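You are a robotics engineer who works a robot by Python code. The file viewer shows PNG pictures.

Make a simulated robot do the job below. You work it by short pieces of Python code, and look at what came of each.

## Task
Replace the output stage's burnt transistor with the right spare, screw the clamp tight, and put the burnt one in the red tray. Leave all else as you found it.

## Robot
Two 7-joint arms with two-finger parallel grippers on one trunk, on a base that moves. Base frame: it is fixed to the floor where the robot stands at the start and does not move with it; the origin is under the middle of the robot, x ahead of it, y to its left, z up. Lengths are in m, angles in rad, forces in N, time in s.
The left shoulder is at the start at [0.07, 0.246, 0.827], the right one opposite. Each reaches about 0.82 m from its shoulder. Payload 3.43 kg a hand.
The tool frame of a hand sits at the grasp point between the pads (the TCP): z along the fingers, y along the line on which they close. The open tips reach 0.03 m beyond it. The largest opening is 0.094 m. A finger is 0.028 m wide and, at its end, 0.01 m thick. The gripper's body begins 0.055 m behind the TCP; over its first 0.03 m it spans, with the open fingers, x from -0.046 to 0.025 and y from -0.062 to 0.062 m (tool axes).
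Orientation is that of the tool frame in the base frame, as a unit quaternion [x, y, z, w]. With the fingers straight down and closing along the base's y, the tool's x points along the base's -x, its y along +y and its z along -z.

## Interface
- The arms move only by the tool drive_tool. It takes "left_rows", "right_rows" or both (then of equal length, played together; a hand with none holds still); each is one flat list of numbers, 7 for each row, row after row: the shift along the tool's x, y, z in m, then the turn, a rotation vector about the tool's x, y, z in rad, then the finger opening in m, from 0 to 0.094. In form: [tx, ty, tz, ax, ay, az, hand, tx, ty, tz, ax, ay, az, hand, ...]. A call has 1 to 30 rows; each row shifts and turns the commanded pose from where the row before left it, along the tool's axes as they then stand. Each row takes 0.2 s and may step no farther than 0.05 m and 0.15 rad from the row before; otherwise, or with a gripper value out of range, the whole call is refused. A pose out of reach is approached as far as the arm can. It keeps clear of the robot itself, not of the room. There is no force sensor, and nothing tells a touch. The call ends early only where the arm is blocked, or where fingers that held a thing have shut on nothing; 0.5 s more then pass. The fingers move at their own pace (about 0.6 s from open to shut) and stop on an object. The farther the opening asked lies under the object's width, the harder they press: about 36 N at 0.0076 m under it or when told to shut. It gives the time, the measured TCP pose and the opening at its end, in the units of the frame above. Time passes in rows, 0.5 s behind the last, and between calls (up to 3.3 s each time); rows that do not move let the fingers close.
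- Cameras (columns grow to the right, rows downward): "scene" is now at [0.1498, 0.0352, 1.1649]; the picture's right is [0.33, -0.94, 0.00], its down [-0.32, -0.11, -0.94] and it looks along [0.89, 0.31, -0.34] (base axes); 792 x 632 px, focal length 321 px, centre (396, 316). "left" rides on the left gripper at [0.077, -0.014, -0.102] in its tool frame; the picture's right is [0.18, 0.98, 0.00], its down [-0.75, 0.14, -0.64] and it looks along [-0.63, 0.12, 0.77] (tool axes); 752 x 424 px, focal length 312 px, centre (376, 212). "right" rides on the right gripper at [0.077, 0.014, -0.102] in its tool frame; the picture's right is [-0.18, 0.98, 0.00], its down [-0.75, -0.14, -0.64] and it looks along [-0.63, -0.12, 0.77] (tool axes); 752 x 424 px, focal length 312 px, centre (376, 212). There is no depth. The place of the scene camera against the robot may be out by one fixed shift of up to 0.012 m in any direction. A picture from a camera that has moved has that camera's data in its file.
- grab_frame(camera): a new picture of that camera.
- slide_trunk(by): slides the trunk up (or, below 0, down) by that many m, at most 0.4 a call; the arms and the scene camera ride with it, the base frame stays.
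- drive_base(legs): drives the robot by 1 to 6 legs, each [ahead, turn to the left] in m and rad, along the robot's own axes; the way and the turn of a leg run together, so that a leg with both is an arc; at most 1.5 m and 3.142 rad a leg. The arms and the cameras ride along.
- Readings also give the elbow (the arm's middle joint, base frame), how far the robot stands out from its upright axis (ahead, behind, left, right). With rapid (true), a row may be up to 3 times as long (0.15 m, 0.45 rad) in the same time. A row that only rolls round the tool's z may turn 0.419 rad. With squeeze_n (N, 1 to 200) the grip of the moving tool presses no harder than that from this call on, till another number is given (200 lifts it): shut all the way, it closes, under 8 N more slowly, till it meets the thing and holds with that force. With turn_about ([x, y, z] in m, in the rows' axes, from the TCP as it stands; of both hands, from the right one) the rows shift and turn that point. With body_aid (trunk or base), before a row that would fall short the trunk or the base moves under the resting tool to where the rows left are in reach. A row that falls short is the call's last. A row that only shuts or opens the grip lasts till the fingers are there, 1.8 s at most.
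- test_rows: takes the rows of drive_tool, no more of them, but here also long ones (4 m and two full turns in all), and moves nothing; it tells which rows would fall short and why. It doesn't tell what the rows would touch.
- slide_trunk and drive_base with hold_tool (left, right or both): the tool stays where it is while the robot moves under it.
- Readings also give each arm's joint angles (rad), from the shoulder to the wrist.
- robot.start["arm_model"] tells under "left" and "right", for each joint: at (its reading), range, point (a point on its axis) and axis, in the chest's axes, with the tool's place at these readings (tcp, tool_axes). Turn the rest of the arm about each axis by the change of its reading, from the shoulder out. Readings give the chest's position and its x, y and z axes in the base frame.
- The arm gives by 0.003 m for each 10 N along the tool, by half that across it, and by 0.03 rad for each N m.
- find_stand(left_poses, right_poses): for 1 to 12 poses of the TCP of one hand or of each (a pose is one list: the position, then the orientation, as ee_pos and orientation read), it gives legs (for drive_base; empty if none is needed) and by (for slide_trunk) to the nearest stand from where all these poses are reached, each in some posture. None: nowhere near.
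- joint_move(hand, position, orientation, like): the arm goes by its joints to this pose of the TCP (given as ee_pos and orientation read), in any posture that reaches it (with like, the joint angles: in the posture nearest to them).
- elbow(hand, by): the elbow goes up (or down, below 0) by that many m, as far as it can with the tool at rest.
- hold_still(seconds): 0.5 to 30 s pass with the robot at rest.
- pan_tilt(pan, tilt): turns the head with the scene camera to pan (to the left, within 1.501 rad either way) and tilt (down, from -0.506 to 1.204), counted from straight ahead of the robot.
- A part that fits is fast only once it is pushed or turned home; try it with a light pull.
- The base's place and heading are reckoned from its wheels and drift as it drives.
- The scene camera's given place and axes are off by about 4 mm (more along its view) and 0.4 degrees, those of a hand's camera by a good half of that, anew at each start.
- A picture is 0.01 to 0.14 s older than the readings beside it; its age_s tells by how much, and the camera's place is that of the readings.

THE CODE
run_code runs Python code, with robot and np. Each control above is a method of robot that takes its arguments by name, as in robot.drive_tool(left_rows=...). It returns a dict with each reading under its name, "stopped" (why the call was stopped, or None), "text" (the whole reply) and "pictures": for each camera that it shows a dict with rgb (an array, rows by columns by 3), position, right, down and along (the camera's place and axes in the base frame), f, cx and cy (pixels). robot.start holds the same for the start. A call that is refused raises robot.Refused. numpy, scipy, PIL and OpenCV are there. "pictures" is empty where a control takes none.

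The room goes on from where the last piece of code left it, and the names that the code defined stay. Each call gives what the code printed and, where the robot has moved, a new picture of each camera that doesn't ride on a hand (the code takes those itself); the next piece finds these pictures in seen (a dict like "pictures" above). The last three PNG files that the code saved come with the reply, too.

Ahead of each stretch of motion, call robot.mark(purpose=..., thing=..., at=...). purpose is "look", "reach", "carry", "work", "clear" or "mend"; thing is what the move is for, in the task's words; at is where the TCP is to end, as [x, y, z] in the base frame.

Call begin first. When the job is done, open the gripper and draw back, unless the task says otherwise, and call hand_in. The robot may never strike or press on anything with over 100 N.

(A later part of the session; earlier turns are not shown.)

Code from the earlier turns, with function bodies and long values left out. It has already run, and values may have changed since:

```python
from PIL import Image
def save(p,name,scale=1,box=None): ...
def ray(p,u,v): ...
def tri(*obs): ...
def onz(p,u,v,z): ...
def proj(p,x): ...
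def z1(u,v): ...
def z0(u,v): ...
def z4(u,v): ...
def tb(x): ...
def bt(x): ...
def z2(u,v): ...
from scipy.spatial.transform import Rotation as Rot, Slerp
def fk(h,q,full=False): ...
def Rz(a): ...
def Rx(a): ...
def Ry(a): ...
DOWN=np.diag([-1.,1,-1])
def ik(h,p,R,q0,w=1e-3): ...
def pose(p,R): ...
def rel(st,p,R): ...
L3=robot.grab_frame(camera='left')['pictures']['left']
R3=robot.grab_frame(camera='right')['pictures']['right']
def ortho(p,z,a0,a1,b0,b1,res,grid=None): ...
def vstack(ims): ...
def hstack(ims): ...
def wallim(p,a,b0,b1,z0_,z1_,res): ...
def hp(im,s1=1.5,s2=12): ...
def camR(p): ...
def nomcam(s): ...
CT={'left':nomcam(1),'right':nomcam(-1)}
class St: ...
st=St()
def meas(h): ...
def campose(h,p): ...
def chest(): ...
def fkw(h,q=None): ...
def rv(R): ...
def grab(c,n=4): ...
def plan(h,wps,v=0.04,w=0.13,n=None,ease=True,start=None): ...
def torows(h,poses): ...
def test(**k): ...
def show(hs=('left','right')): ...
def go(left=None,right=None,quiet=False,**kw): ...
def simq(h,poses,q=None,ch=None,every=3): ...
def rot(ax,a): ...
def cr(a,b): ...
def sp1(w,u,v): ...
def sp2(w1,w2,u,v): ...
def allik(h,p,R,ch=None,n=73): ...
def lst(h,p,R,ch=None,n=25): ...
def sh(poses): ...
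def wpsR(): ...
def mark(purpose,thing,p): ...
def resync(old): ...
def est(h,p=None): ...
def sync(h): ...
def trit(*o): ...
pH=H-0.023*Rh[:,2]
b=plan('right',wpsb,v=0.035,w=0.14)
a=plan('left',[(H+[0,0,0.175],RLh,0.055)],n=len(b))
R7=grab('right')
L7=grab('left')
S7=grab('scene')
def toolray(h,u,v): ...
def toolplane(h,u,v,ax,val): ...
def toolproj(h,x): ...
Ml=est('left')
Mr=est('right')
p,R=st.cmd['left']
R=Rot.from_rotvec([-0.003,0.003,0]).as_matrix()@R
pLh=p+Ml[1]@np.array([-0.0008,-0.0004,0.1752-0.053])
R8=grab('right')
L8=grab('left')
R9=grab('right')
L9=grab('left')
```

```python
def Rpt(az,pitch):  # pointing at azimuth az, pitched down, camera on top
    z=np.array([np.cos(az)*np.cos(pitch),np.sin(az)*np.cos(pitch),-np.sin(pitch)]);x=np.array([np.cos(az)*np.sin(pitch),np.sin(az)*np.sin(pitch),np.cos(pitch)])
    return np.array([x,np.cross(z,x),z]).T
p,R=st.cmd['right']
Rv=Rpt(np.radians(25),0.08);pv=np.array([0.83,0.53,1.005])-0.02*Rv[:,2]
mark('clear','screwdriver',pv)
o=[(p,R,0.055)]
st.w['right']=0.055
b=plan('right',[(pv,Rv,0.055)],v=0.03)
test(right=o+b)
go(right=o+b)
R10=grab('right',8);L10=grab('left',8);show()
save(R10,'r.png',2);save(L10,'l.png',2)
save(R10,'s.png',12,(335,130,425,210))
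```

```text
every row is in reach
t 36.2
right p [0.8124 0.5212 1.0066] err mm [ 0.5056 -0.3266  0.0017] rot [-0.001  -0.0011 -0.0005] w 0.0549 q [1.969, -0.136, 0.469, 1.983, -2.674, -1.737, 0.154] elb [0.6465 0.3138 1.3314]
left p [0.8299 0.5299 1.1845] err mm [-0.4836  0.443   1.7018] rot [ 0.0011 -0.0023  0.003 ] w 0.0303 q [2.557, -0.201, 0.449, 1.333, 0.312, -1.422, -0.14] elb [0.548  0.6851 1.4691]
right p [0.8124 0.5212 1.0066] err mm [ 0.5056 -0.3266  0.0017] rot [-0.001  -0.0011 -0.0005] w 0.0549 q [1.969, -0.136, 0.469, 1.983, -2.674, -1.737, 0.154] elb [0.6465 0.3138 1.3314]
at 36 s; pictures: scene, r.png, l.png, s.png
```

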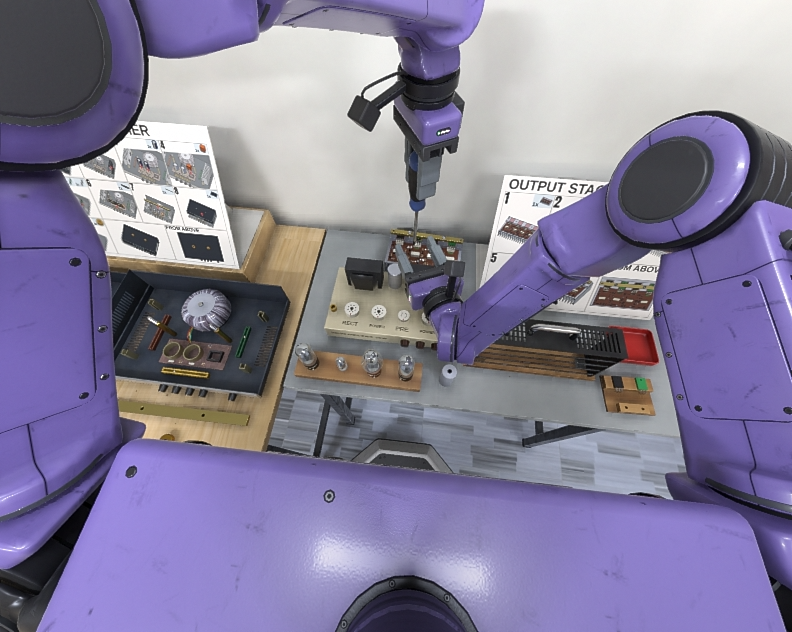

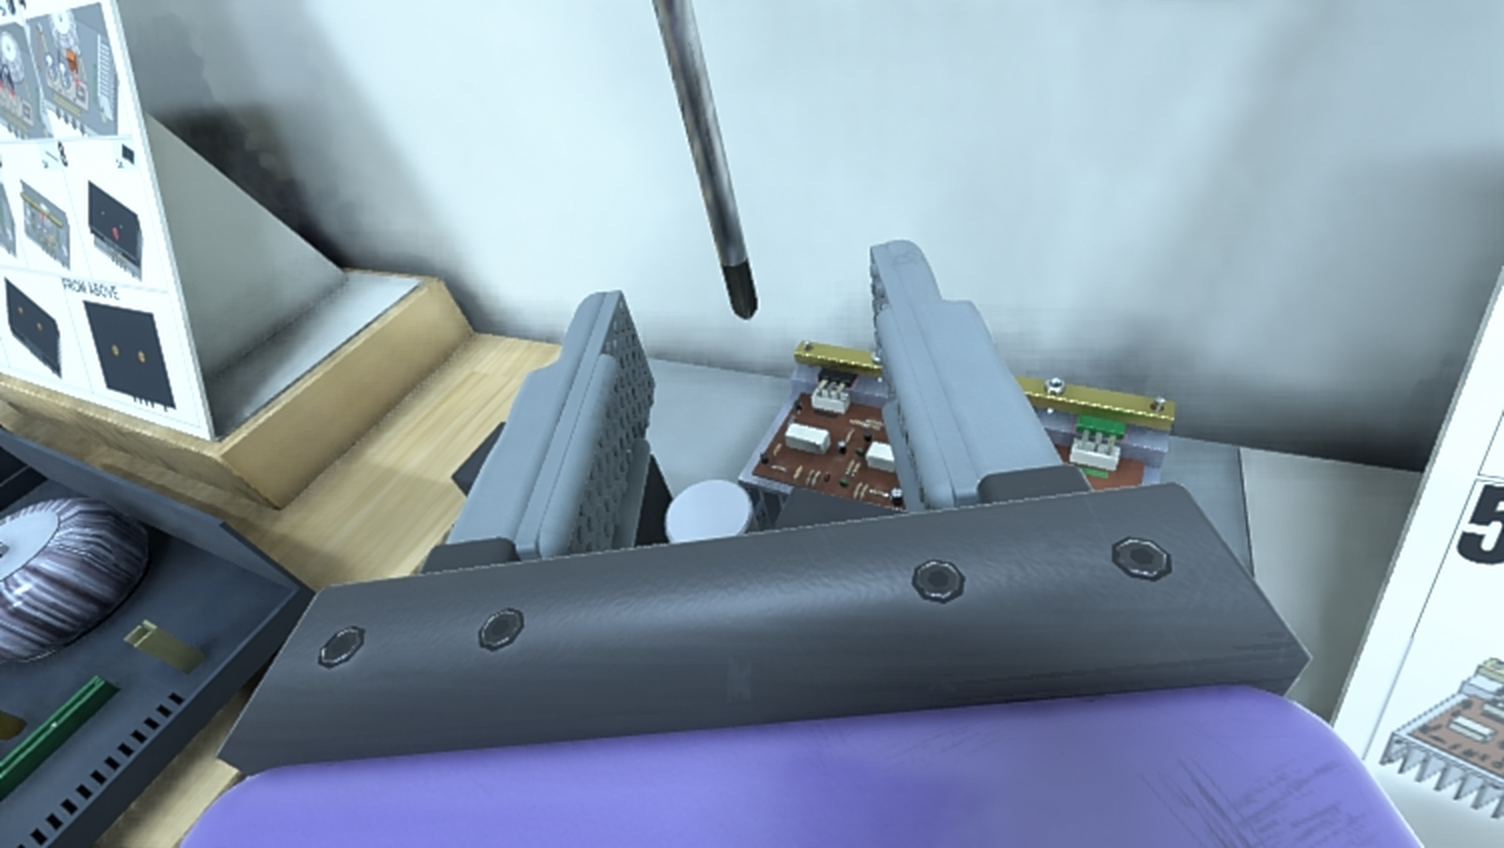

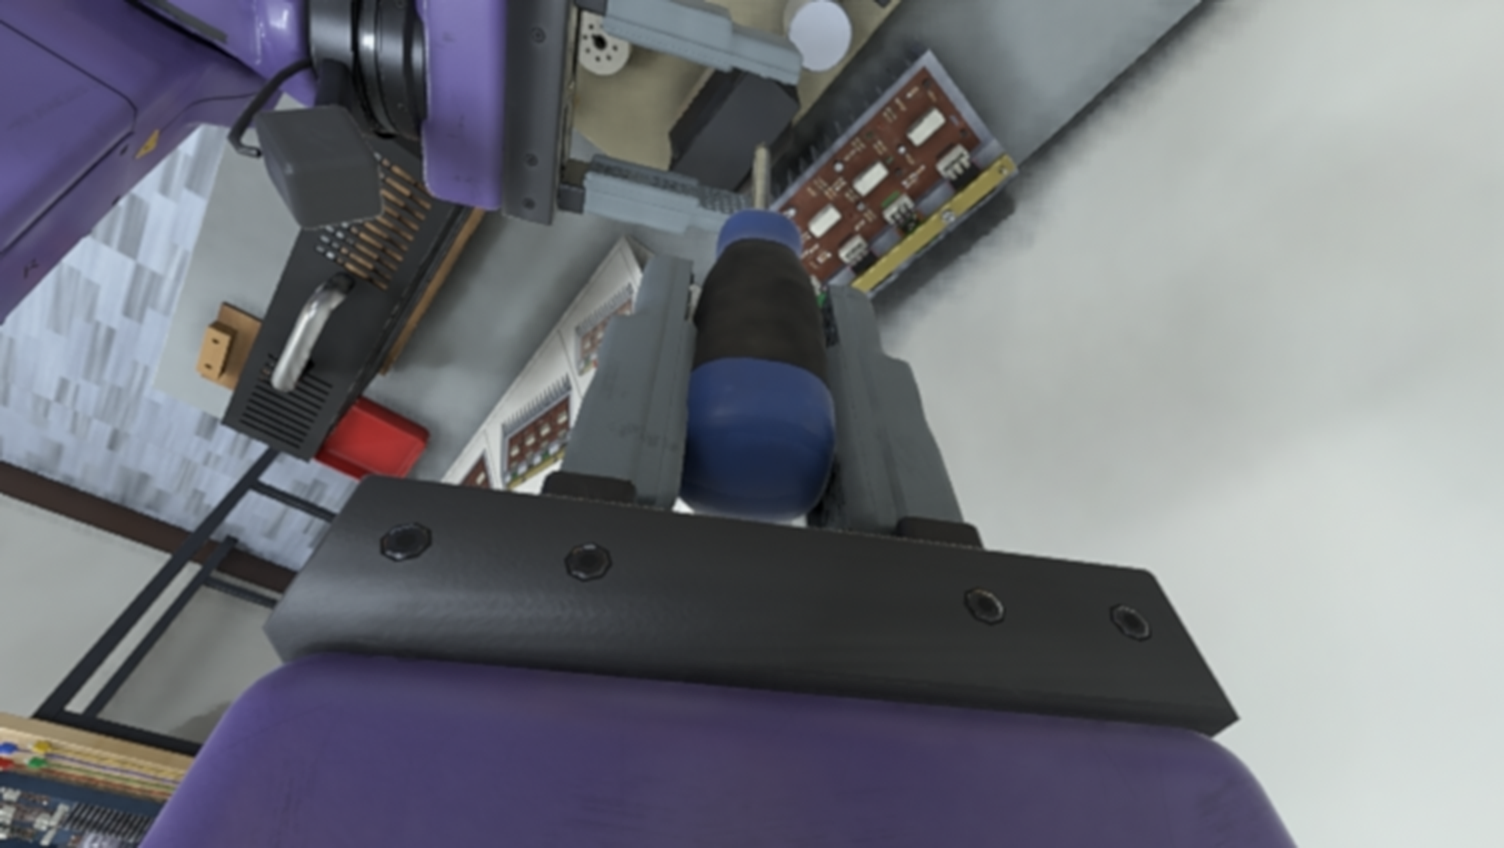

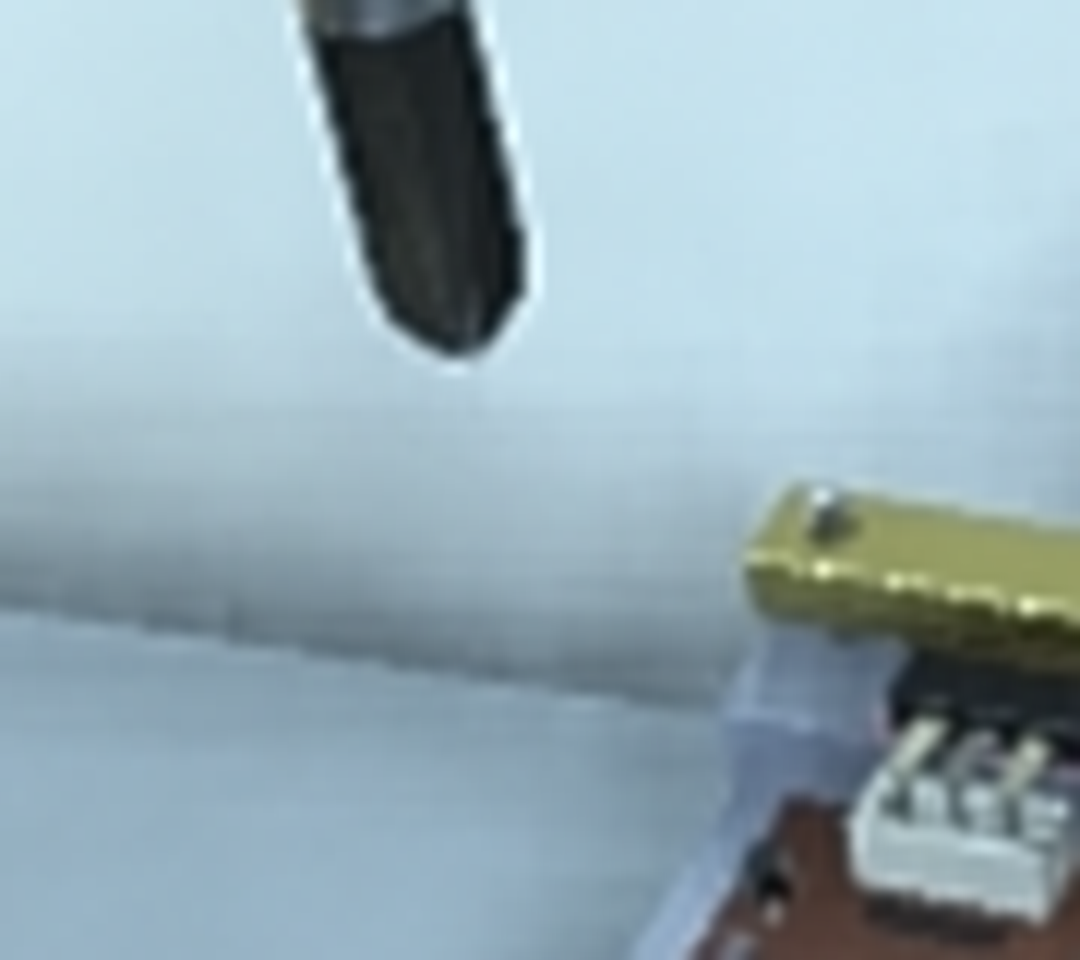

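```python
dz=np.array([0.115,0.002,0])
stR=(st.cmd['right'][0]+dz,st.cmd['right'][1]);stL=(st.cmd['left'][0]+dz,st.cmd['left'][1])
b=plan('right',[([0.92,0.42,1.0],Rpt(0.3,0.7),0.04),([0.88,0.35,1.03],Rpt(0.,np.pi/2),0.04),([0.82,0.2,1.03],Rz(np.pi/2)@DOWN,0.04),([0.74,0.02,1.0],Rz(0.2)@DOWN,0.04),([0.672,0.007,0.90],DOWN,0.04),([0.672,0.007,0.85],DOWN,0.04),([0.615,0.012,0.85],DOWN,0.04),([0.615,0.047,0.85],DOWN,0.04)],start=stR,v=.08,w=.3,ease=False)
print(len(b));test(right=sh(b));simq('right',sh(b),every=2)
chF=(chest()[0]+dz,chest()[1])
for n,p in (('L',[0.975,0.552,1.04]),('R',[0.97,0.463,1.04])):
    print(n)
    for q,mg,e in allik('left',p,Ry(-0.05)@DOWN,chF,13):
        if q[5]<0: print(q.round(2),e.round(2))
print('spare')
for q,mg,e in allik('right',[0.672,0.007,0.85],DOWN,chF,25):
    if q[5]<0: print(q.round(2),e.round(2))
```

```text
19
every row is in reach
0 [0.8101 0.4673 1.0013] [ 2.18 -0.08  0.41  2.14 -2.71 -1.36  0.08] 0.0 [0.63 0.3  1.39]
2 [0.7983 0.3968 1.0048] [ 2.52 -0.11  0.29  2.19 -2.74 -0.4  -0.15] 0.0 [0.57 0.3  1.46]
4 [0.7698 0.3566 1.0288] [ 2.64 -0.32  0.1   2.01 -2.86  0.61 -0.28] 0.0 [0.53 0.35 1.47]
6 [0.7473 0.3075 1.03  ] [ 2.64 -0.37 -0.05  2.05 -2.76  0.76 -0.05] 0.0 [0.53 0.36 1.47]
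8 [0.7267 0.2532 1.03  ] [ 2.63 -0.4  -0.21  2.15 -2.59  0.79  0.22] 0.0 [0.53 0.37 1.47]
10 [0.7026 0.192  1.03  ] [ 2.58 -0.4  -0.41  2.21 -2.46  0.83  0.49] 0.0 [0.54 0.36 1.46]
12 [0.6755 0.1053 1.0241] [ 2.44 -0.28 -0.67  2.2  -2.39  0.87  0.73] 0.0 [0.57 0.32 1.45]
14 [0.6389 0.0287 1.0071] [ 2.29 -0.12 -0.88  2.14 -2.29  0.92  0.99] 0.0 [0.61 0.27 1.42]
16 [0.5584 0.0052 0.9112] [ 2.1   0.17 -0.84  2.18 -1.83  0.72  0.85] 0.0 [0.63 0.19 1.37]
18 [0.5   0.045 0.85 ] [ 1.89  0.24 -0.7   2.26 -1.34  0.77  0.39] 0.0 [0.65 0.18 1.31]
L
[ 2.26 -0.17  0.43  1.36 -0.03 -1.04  0.86] [0.72 0.7  1.41]
[ 2.04  0.14  0.86  1.36 -0.6  -1.28  1.25] [0.75 0.77 1.36]
[ 1.75  0.29  1.28  1.36 -0.92 -1.61  1.49] [0.76 0.81 1.29]
[ 1.43  0.32  1.71  1.36 -1.11 -1.97  1.66] [0.76 0.82 1.21]
[ 1.13  0.21  2.14  1.36 -1.27 -2.37  1.8 ] [0.75 0.79 1.14]
R
[ 2.2  -0.39  0.43  1.13  0.13 -1.15  0.96] [0.71 0.63 1.38]
[ 2.   -0.13  0.86  1.13 -0.47 -1.33  1.3 ] [0.75 0.7  1.35]
[ 1.73  0.02  1.28  1.13 -0.86 -1.63  1.54] [0.77 0.73 1.28]
[ 1.44  0.04  1.71  1.13 -1.14 -1.97  1.7 ] [0.77 0.74 1.21]
[ 1.16 -0.06  2.14  1.13 -1.39 -2.34  1.81] [0.75 0.71 1.15]
spare
[-0.36  0.11 -2.35  2.06 -1.91 -2.36  0.26] [0.41 0.21 0.97]
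[-0.02 -0.16 -2.14  2.06 -2.25 -2.46 -0.06] [0.5  0.28 0.96]
[ 0.26 -0.3  -1.92  2.06 -2.63 -2.35 -0.42] [0.57 0.32 0.97]
[ 1.07 -0.33 -1.28  2.06  2.73 -1.72 -1.31] [0.73 0.33 1.1 ]
[ 1.35 -0.21 -1.07  2.06  2.46 -1.44 -1.56] [0.77 0.3  1.17]
[ 1.67  0.01 -0.86  2.06  2.14 -1.05 -1.83] [0.78 0.24 1.25]
[ 2.89  1.1  -0.86  2.06 -1.45 -0.45  0.45] [ 0.54 -0.01  1.35]
[ 2.23  0.61 -0.64  2.06  1.39 -0.23 -2.1 ] [0.69 0.08 1.37]
[ 2.33  0.71 -0.64  2.06  0.95 -0.11 -1.8 ] [0.66 0.06 1.37]
[ 2.23  2.43  0.64  2.06 -1.68 -1.73  0.46] [0.35 0.05 1.1 ]
[ 2.33  2.53  0.64  2.06 -1.7  -1.86  0.44] [0.35 0.08 1.07]
[ 1.67  2.04  0.86  2.06 -1.6  -1.23  0.5 ] [ 0.39 -0.01  1.22]
[ 1.35  1.95  1.07  2.06 -1.58 -1.07  0.5 ] [ 0.41 -0.02  1.25]
[ 1.07  1.91  1.28  2.06 -1.56 -0.97  0.5 ] [ 0.43 -0.02  1.27]
[ 0.8   1.89  1.5   2.06 -1.55 -0.87  0.5 ] [ 0.45 -0.02  1.29]
[ 0.53  1.9   1.71  2.06 -1.54 -0.79  0.5 ] [ 0.47 -0.02  1.3 ]
[ 0.26  1.92  1.92  2.06 -1.52 -0.69  0.49] [ 0.49 -0.02  1.32]
[-0.02  1.97  2.14  2.06 -1.49 -0.57  0.48] [ 0.51 -0.02  1.34]
[-0.36  2.09  2.35  2.06 -1.41 -0.38  0.42] [ 0.56 -0.    1.36]
at 36 s; pictures: scene
```

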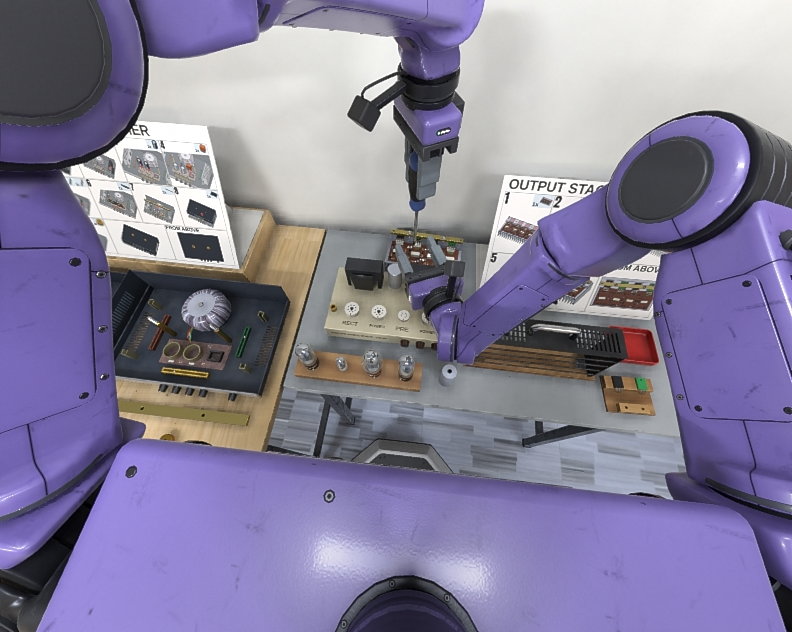

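```python
mark('carry','screwdriver',[0.94,0.532,1.184])
base_before=st.r['robot x, y, heading']
old=chest();st.r=robot.drive_base(legs=[[0.11,0.0]]);print(st.r['stopped'],st.r['robot x, y, heading']);resync(old);show();print(chest())
R11=grab('right',8);L11=grab('left',8)
save(R11,'r.png',2);save(L11,'l.png',2)
vstack([ortho(p,0.865,0.95,1.02,0.40,0.62,0.0002,0.01) for p in (R11,L11,R10)]).save('s2.png')
```

```text
None [0.5392, 0.3627, -0.274]
left p [0.9423 0.532  1.1846] err mm [1.9337 1.4278 0.1385] rot [ 0.0004 -0.0023  0.002 ] w 0.0303 q [2.559, -0.201, 0.449, 1.333, 0.312, -1.422, -0.14] elb [0.6588 0.6845 1.4671]
right p [0.9231 0.5229 1.008 ] err mm [ 0.8364  0.3124 -0.2282] rot [-0.0013 -0.0024  0.0012] w 0.0549 q [1.967, -0.136, 0.468, 1.981, -2.677, -1.737, 0.154] elb [0.7599 0.3167 1.3328]
(array([0.4117, 0.5046, 1.2467]), array([[ 0.9999, -0.0166, -0.0016],
       [ 0.0166,  0.9999, -0.0001],
       [ 0.0017,  0.    ,  1.    ]]))
at 38 s; pictures: scene, r.png, l.png, s2.png
```

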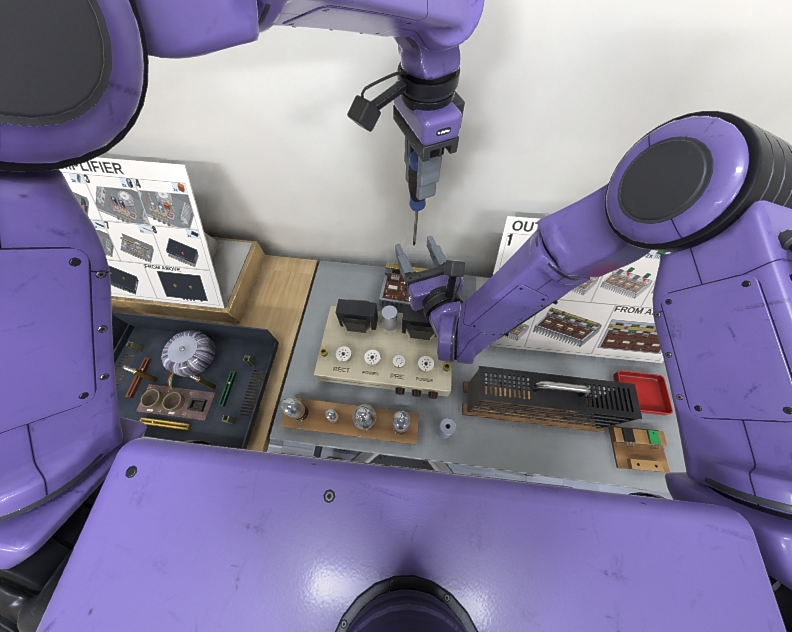

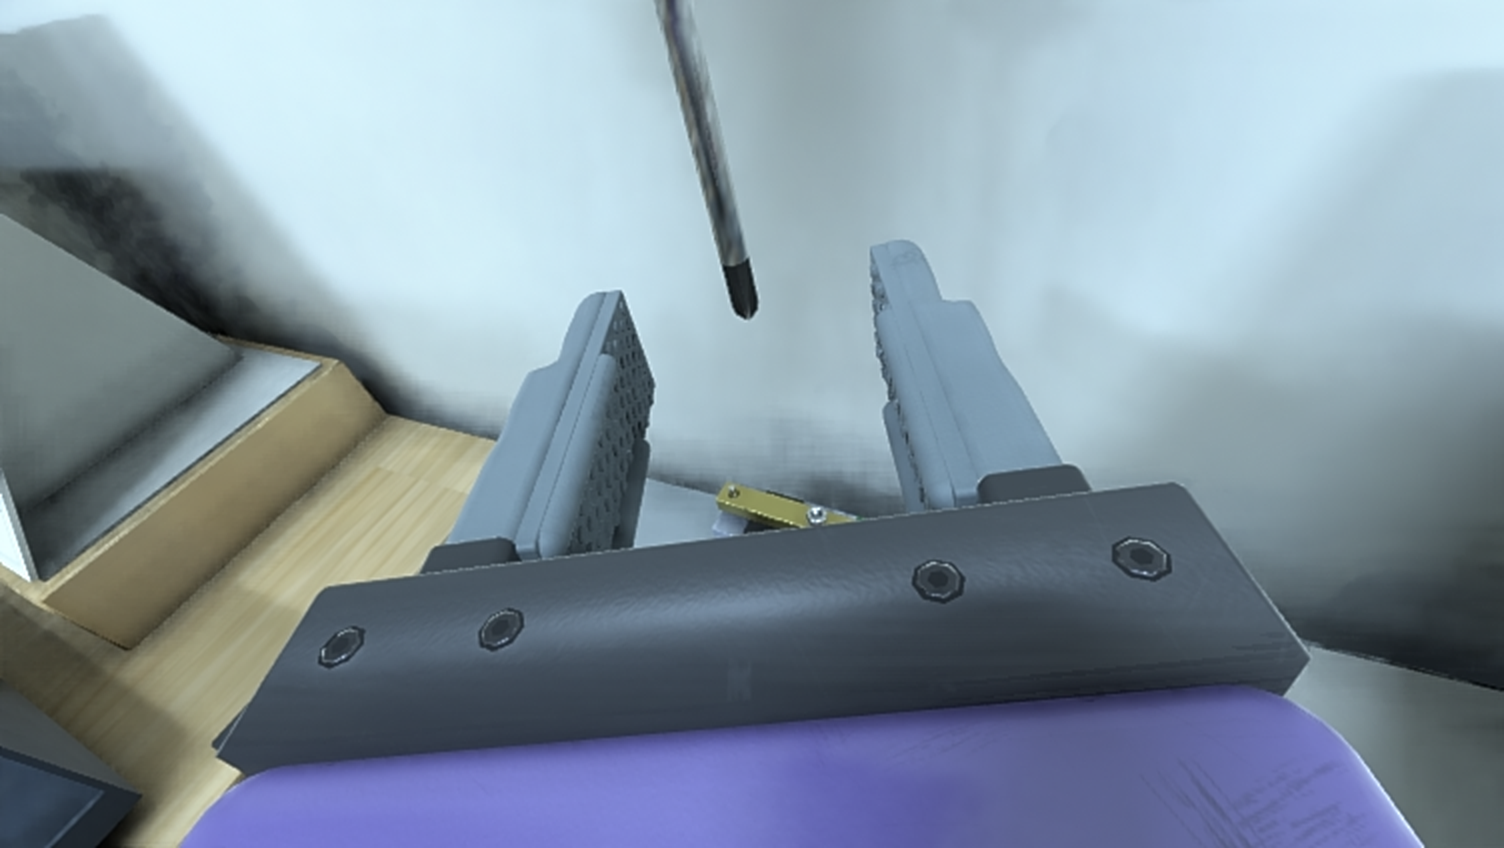

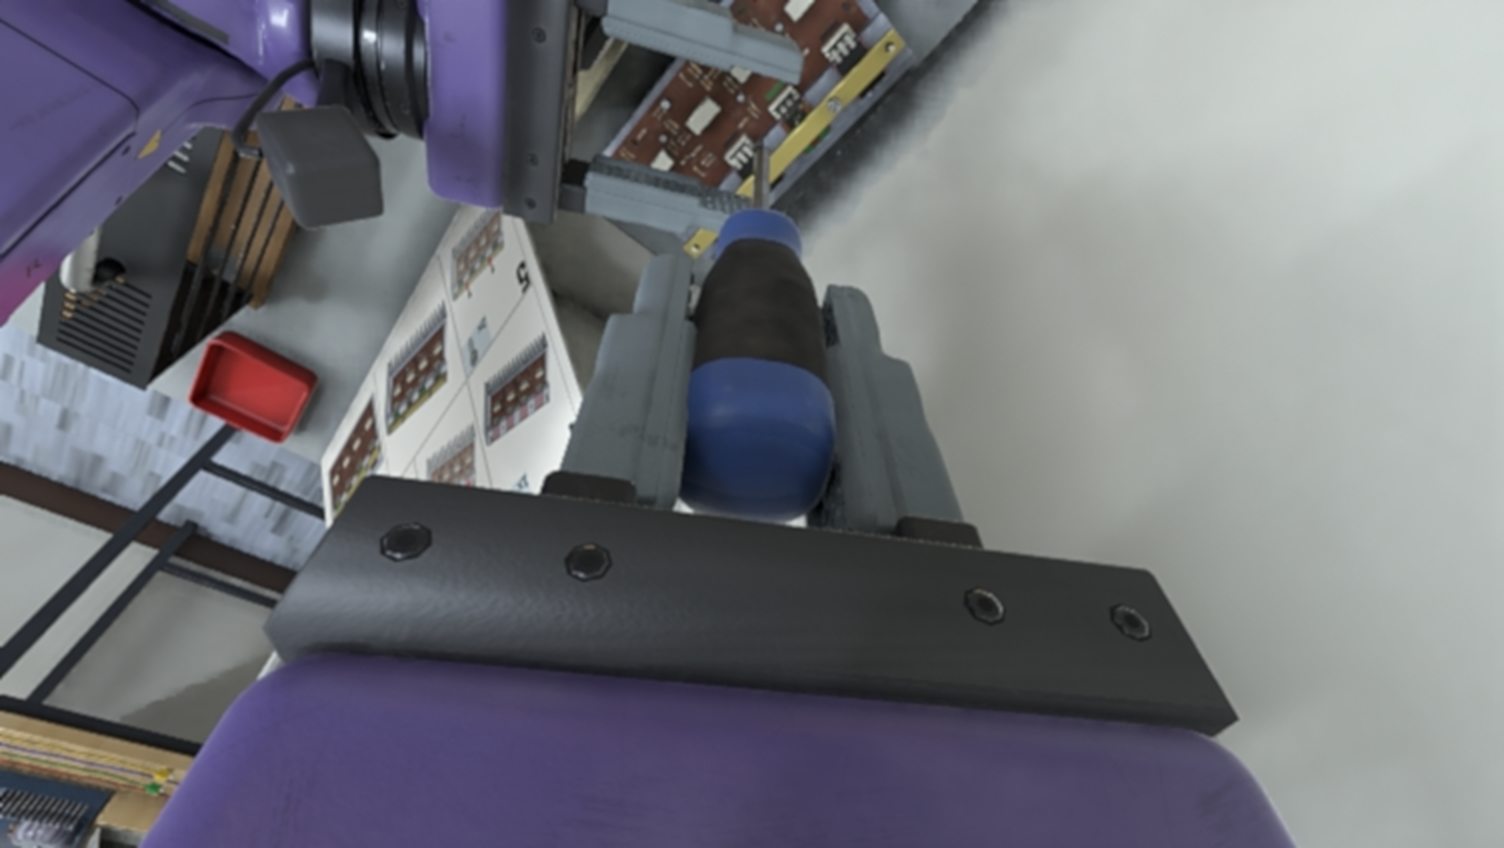

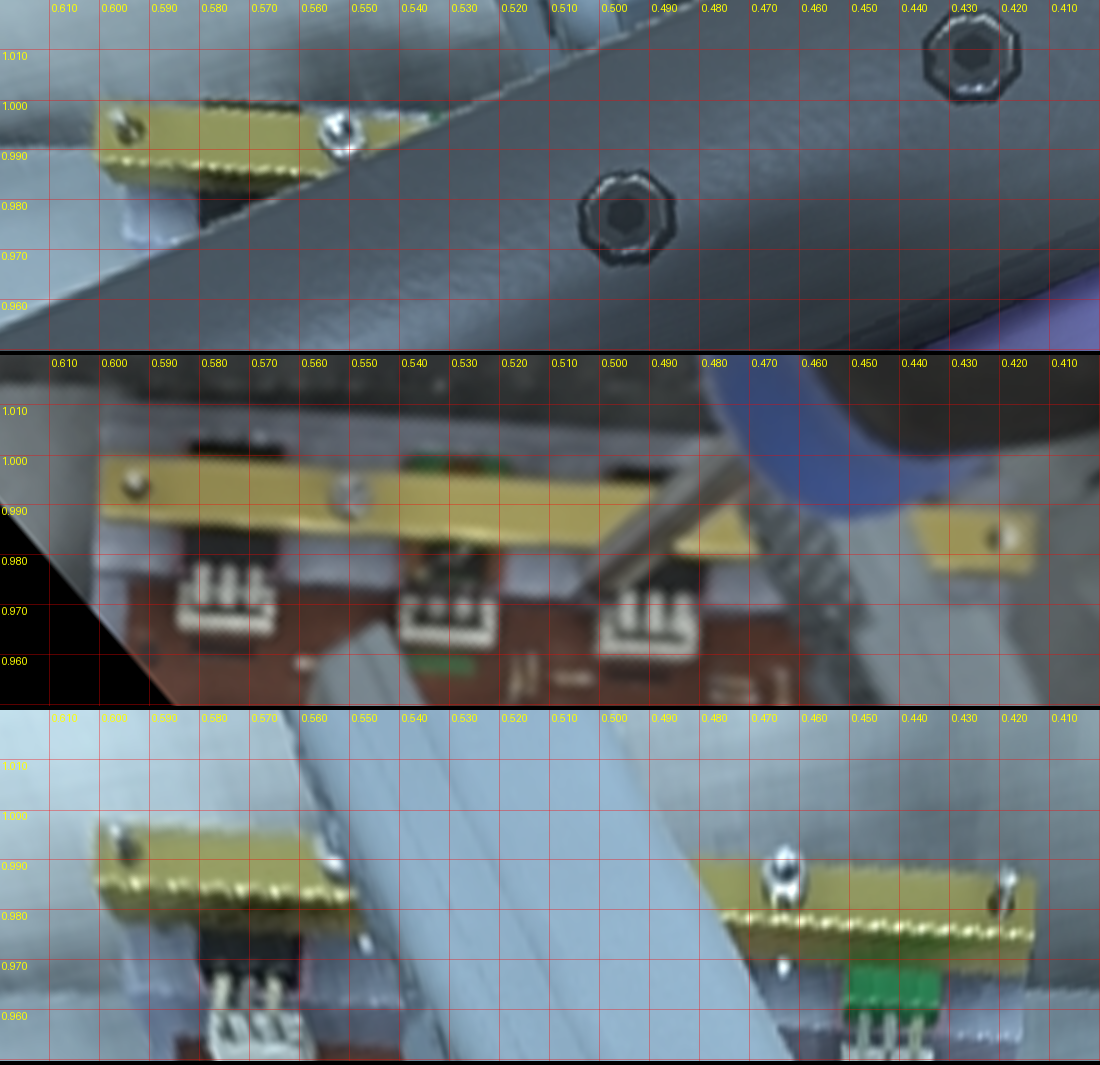

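```python
sync('left');sync('right')
Ml=est('left')
x,e=trit((R11,373.2,159.6),(L11,381.3,69));print(x,e,Ml[1].T@(x-Ml[0]))
vstack([ortho(p,0.802,1.0,1.07,0.3,0.9,0.0004,0.01) for p in (R11,L11,R10,L10,L7)]).save('s2.png')
hstack([Image.fromarray(p['rgb']).crop(bx).resize((720,720),Image.BICUBIC) for p,bx in ((L11,(360,55,405,100)),(L10,(360,55,405,100)))]).save('s.png')
def enh(p,bx,sc,g=1.0):
    a=np.array(Image.fromarray(p['rgb']).crop(bx).resize(((bx[2]-bx[0])*sc,(bx[3]-bx[1])*sc),Image.BICUBIC))/255.
    return Image.fromarray((a**g*255).astype('u1'))
hstack([enh(R11,(352,125,392,165),18,0.5),enh(R11,(388,237,428,277),18,1.3)]).save('s3.png')
```

```text
[0.9433 0.5351 1.0101] [0.93 0.93] [0.0023 0.0033 0.1747]
at 38 s; pictures: s2.png, s.png, s3.png
```

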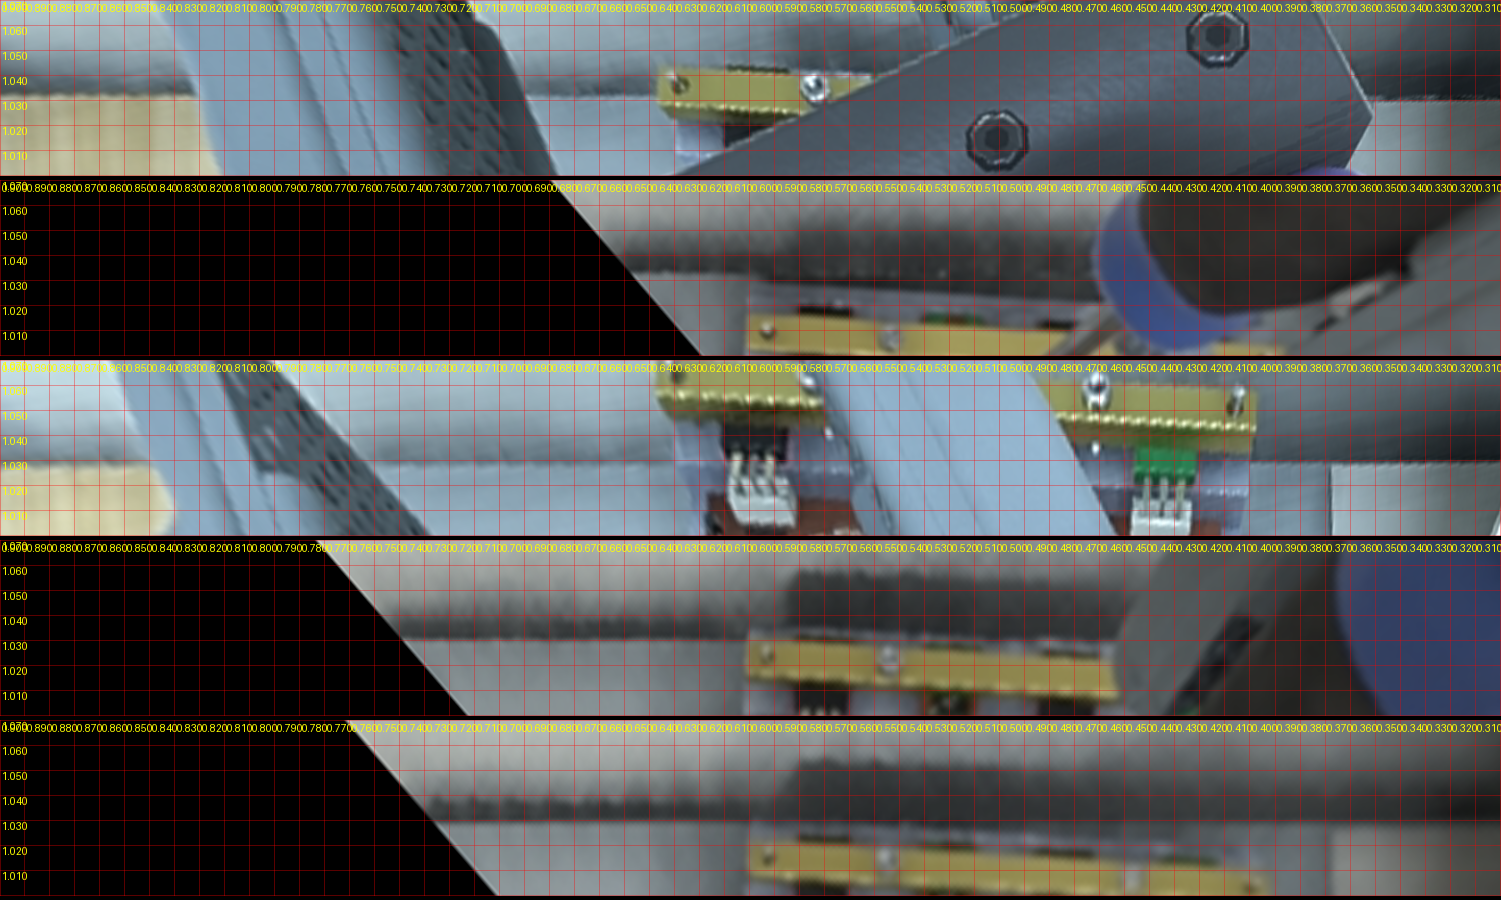

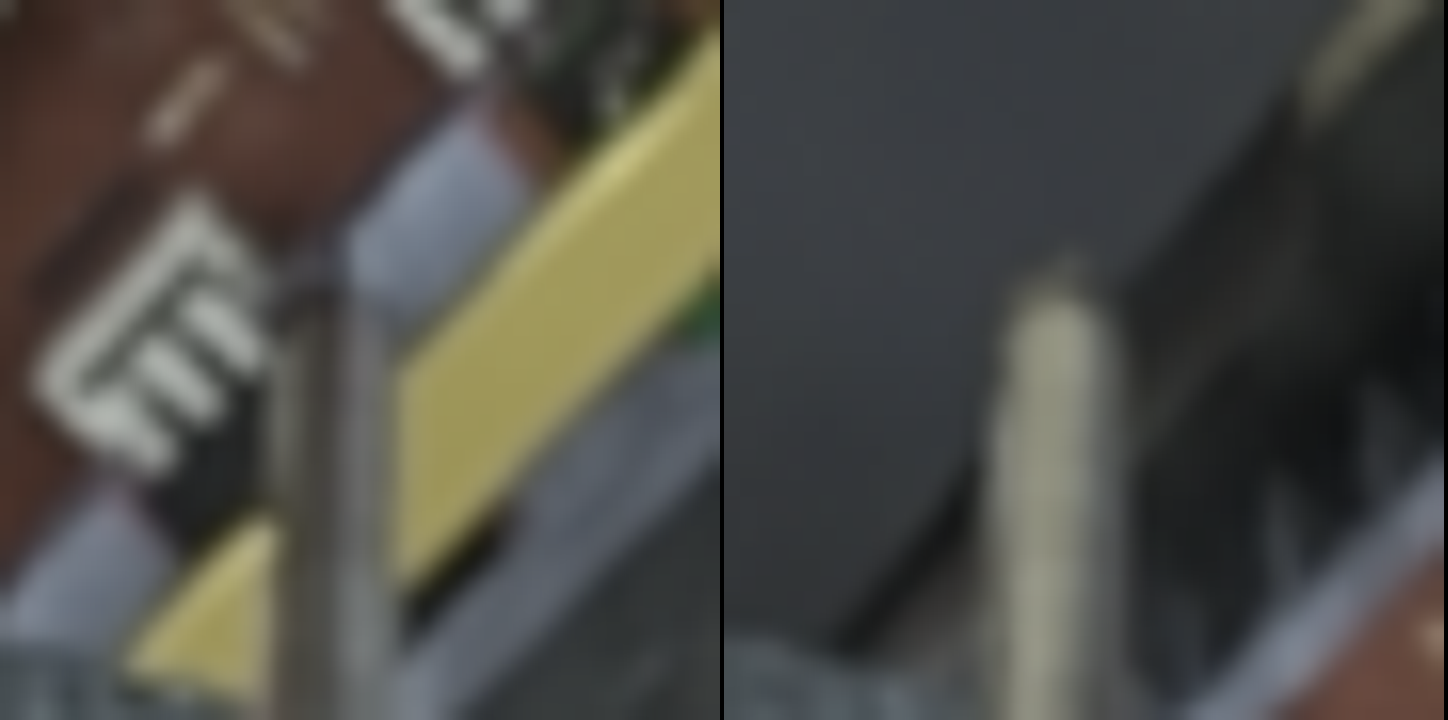

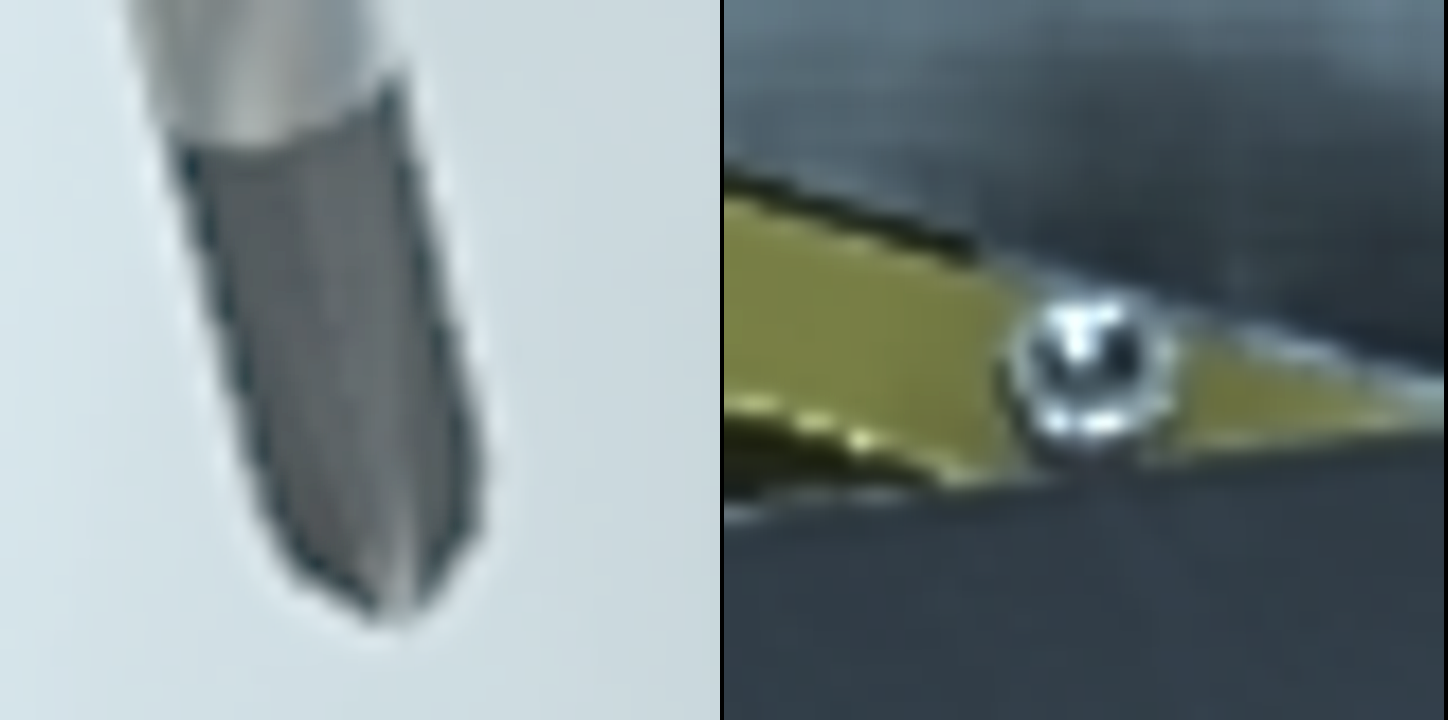

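```python
vstack([ortho(p,0.926,0.78,0.90,0.40,0.70,0.0003,0.02) for p in (L10,R10,L3,R3)]).save('s2.png')
print('cap top',trit((L10,409.5,17.5),(R10,354.5,259)))
st.tip=np.array([0.002,0.0035,0.174])
TILT=0.07
def Rs(yaw,tilt=None): return Ry(-(TILT if tilt is None else tilt))@Rz(np.radians(yaw))@DOWN
def tp(x,yaw,tilt=None):
    R=Rs(yaw,tilt);return (np.array(x,float)-R@st.tip,R,0.0)
SL=np.array([0.9915,0.551,0.868]);SR=np.array([0.9855,0.464,0.868])
Ro=Rpt(0.15,0.33);po=np.array([0.92,0.497,0.962])
a=plan('left',[tp([0.985,0.545,0.99],-80),tp(SL+[0,0,0.015],-100)],v=0.025,w=0.1)
b=plan('right',[(po,Ro,0.094)],n=5)
b=[(p,R,0.094) for p,R,_ in b]
print(len(a))
for i,(p,R,_) in enumerate(a):
    q,Q,_=b[min(i,4)];print(p,Q.T@(p+R@st.tip-q),Q.T@(p+R@[0,0,0.074]-q))
test(left=a,right=b+[b[-1]]*(len(a)-5))
```

```text
cap top (array([0.8394, 0.5709, 0.9097]), array([0.98, 0.98]))
9
[0.9467 0.5336 1.1842] [ 0.0117 -0.0043  0.0314] [ 0.1106 -0.0026  0.0163]
[0.9566 0.5368 1.1802] [ 0.0238 -0.0116  0.0454] [ 0.1212 -0.0108  0.0222]
[0.9646 0.5397 1.1733] [ 0.0343 -0.021   0.0556] [ 0.1293 -0.0207  0.0244]
[0.9694 0.5421 1.1646] [ 0.0432 -0.032   0.0609] [ 0.1354 -0.0316  0.022 ]
[0.9716 0.5442 1.1519] [ 0.0396 -0.039   0.0644] [ 0.1303 -0.0382  0.0222]
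[0.9734 0.5461 1.1315] [ 0.021  -0.0403  0.0731] [ 0.1117 -0.0398  0.0308]
[0.9747 0.5478 1.1048] [-0.0038 -0.0414  0.0833] [ 0.0869 -0.0412  0.0409]
[0.9755 0.5491 1.0733] [-0.0332 -0.0424  0.0944] [ 0.0574 -0.0425  0.0519]
[0.9755 0.5496 1.0563] [-0.0492 -0.0427  0.1001] [ 0.0414 -0.043   0.0576]
every row is in reach
at 38 s; pictures: scene, s2.png
```

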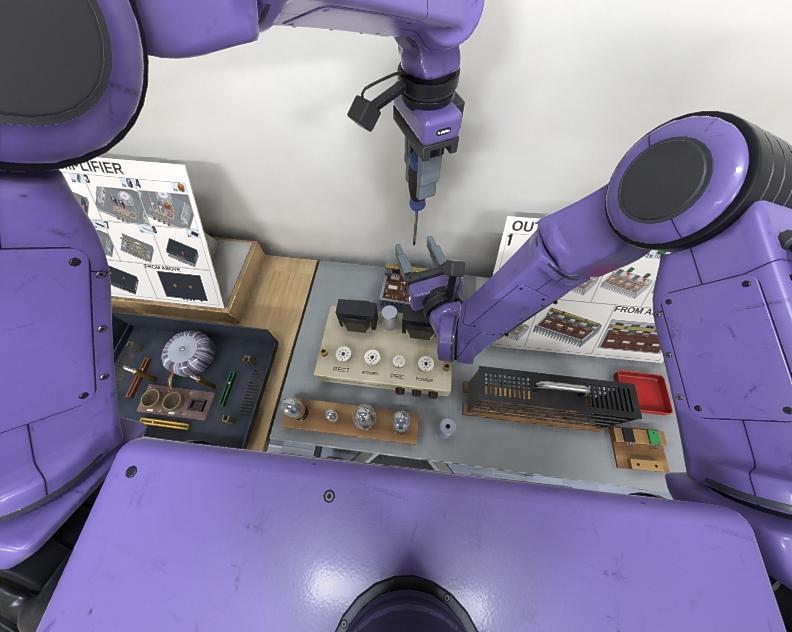

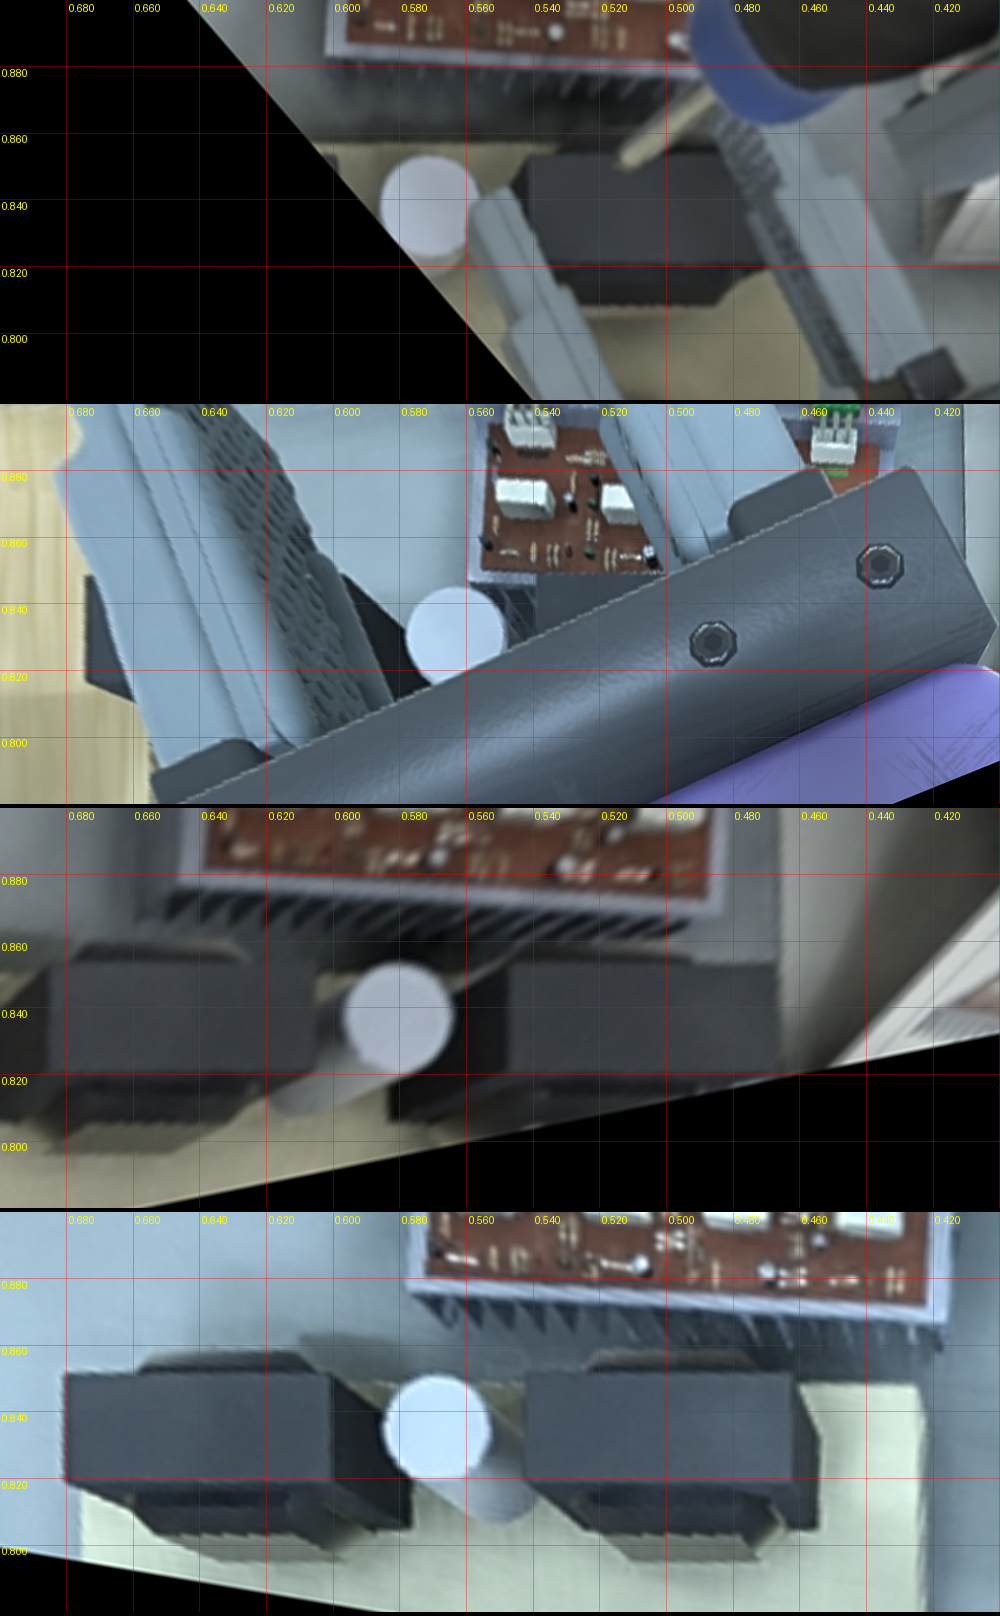

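```python
po=np.array([0.92,0.497,0.957])
b=[(p,R,0.094) for p,R,_ in plan('right',[(po,Ro,0.094)],n=5)]
a=plan('left',[tp([0.985,0.545,0.99],-80),tp(SL+[0,0,0.012],-100)],v=0.02,w=0.1)
mark('reach','left clamp screw',a[-1][0])
go(left=a,right=b)
def both(n=6):
    st.L=grab('left',n);st.R=grab('right',n);return st.L,st.R
def crop(p,x,half,sc,g=1.0):
    c=proj(p,bt(x));u,v=int(round(c[0])),int(round(c[1]));bx=(u-half,v-half,u+half,v+half);print('box',bx,'sc',sc);return enh(p,bx,sc,g)
L12,R12=both()
save(R12,'r.png',2);save(L12,'l.png',2)
hstack([crop(R12,SL,20,18,0.8),crop(L12,SL,20,18,0.8)]).save('s.png')
print(est('left')[0]+est('left')[1]@st.tip)
```

```text
t 40.9
left p [0.978  0.5493 1.0504] err mm [ 2.4352 -0.3202 -2.9085] rot [-0.0014 -0.0038  0.003 ] w 0.0303 q [2.269, -0.141, 0.461, 1.356, -0.091, -1.047, -0.852] elb [0.7166 0.7    1.409 ]
right p [0.9214 0.4977 0.9547] err mm [ 1.3731  0.6842 -2.3   ] rot [-0.0002  0.0019 -0.0022] w 0.0938 q [1.909, -0.145, 0.539, 1.941, -2.339, -1.62, 0.023] elb [0.7641 0.3197 1.3152]
box (317, 163, 357, 203) sc 18
box (357, 47, 397, 87) sc 18
[0.9942 0.5506 0.8769]
at 41 s; pictures: scene, r.png, l.png, s.png
```

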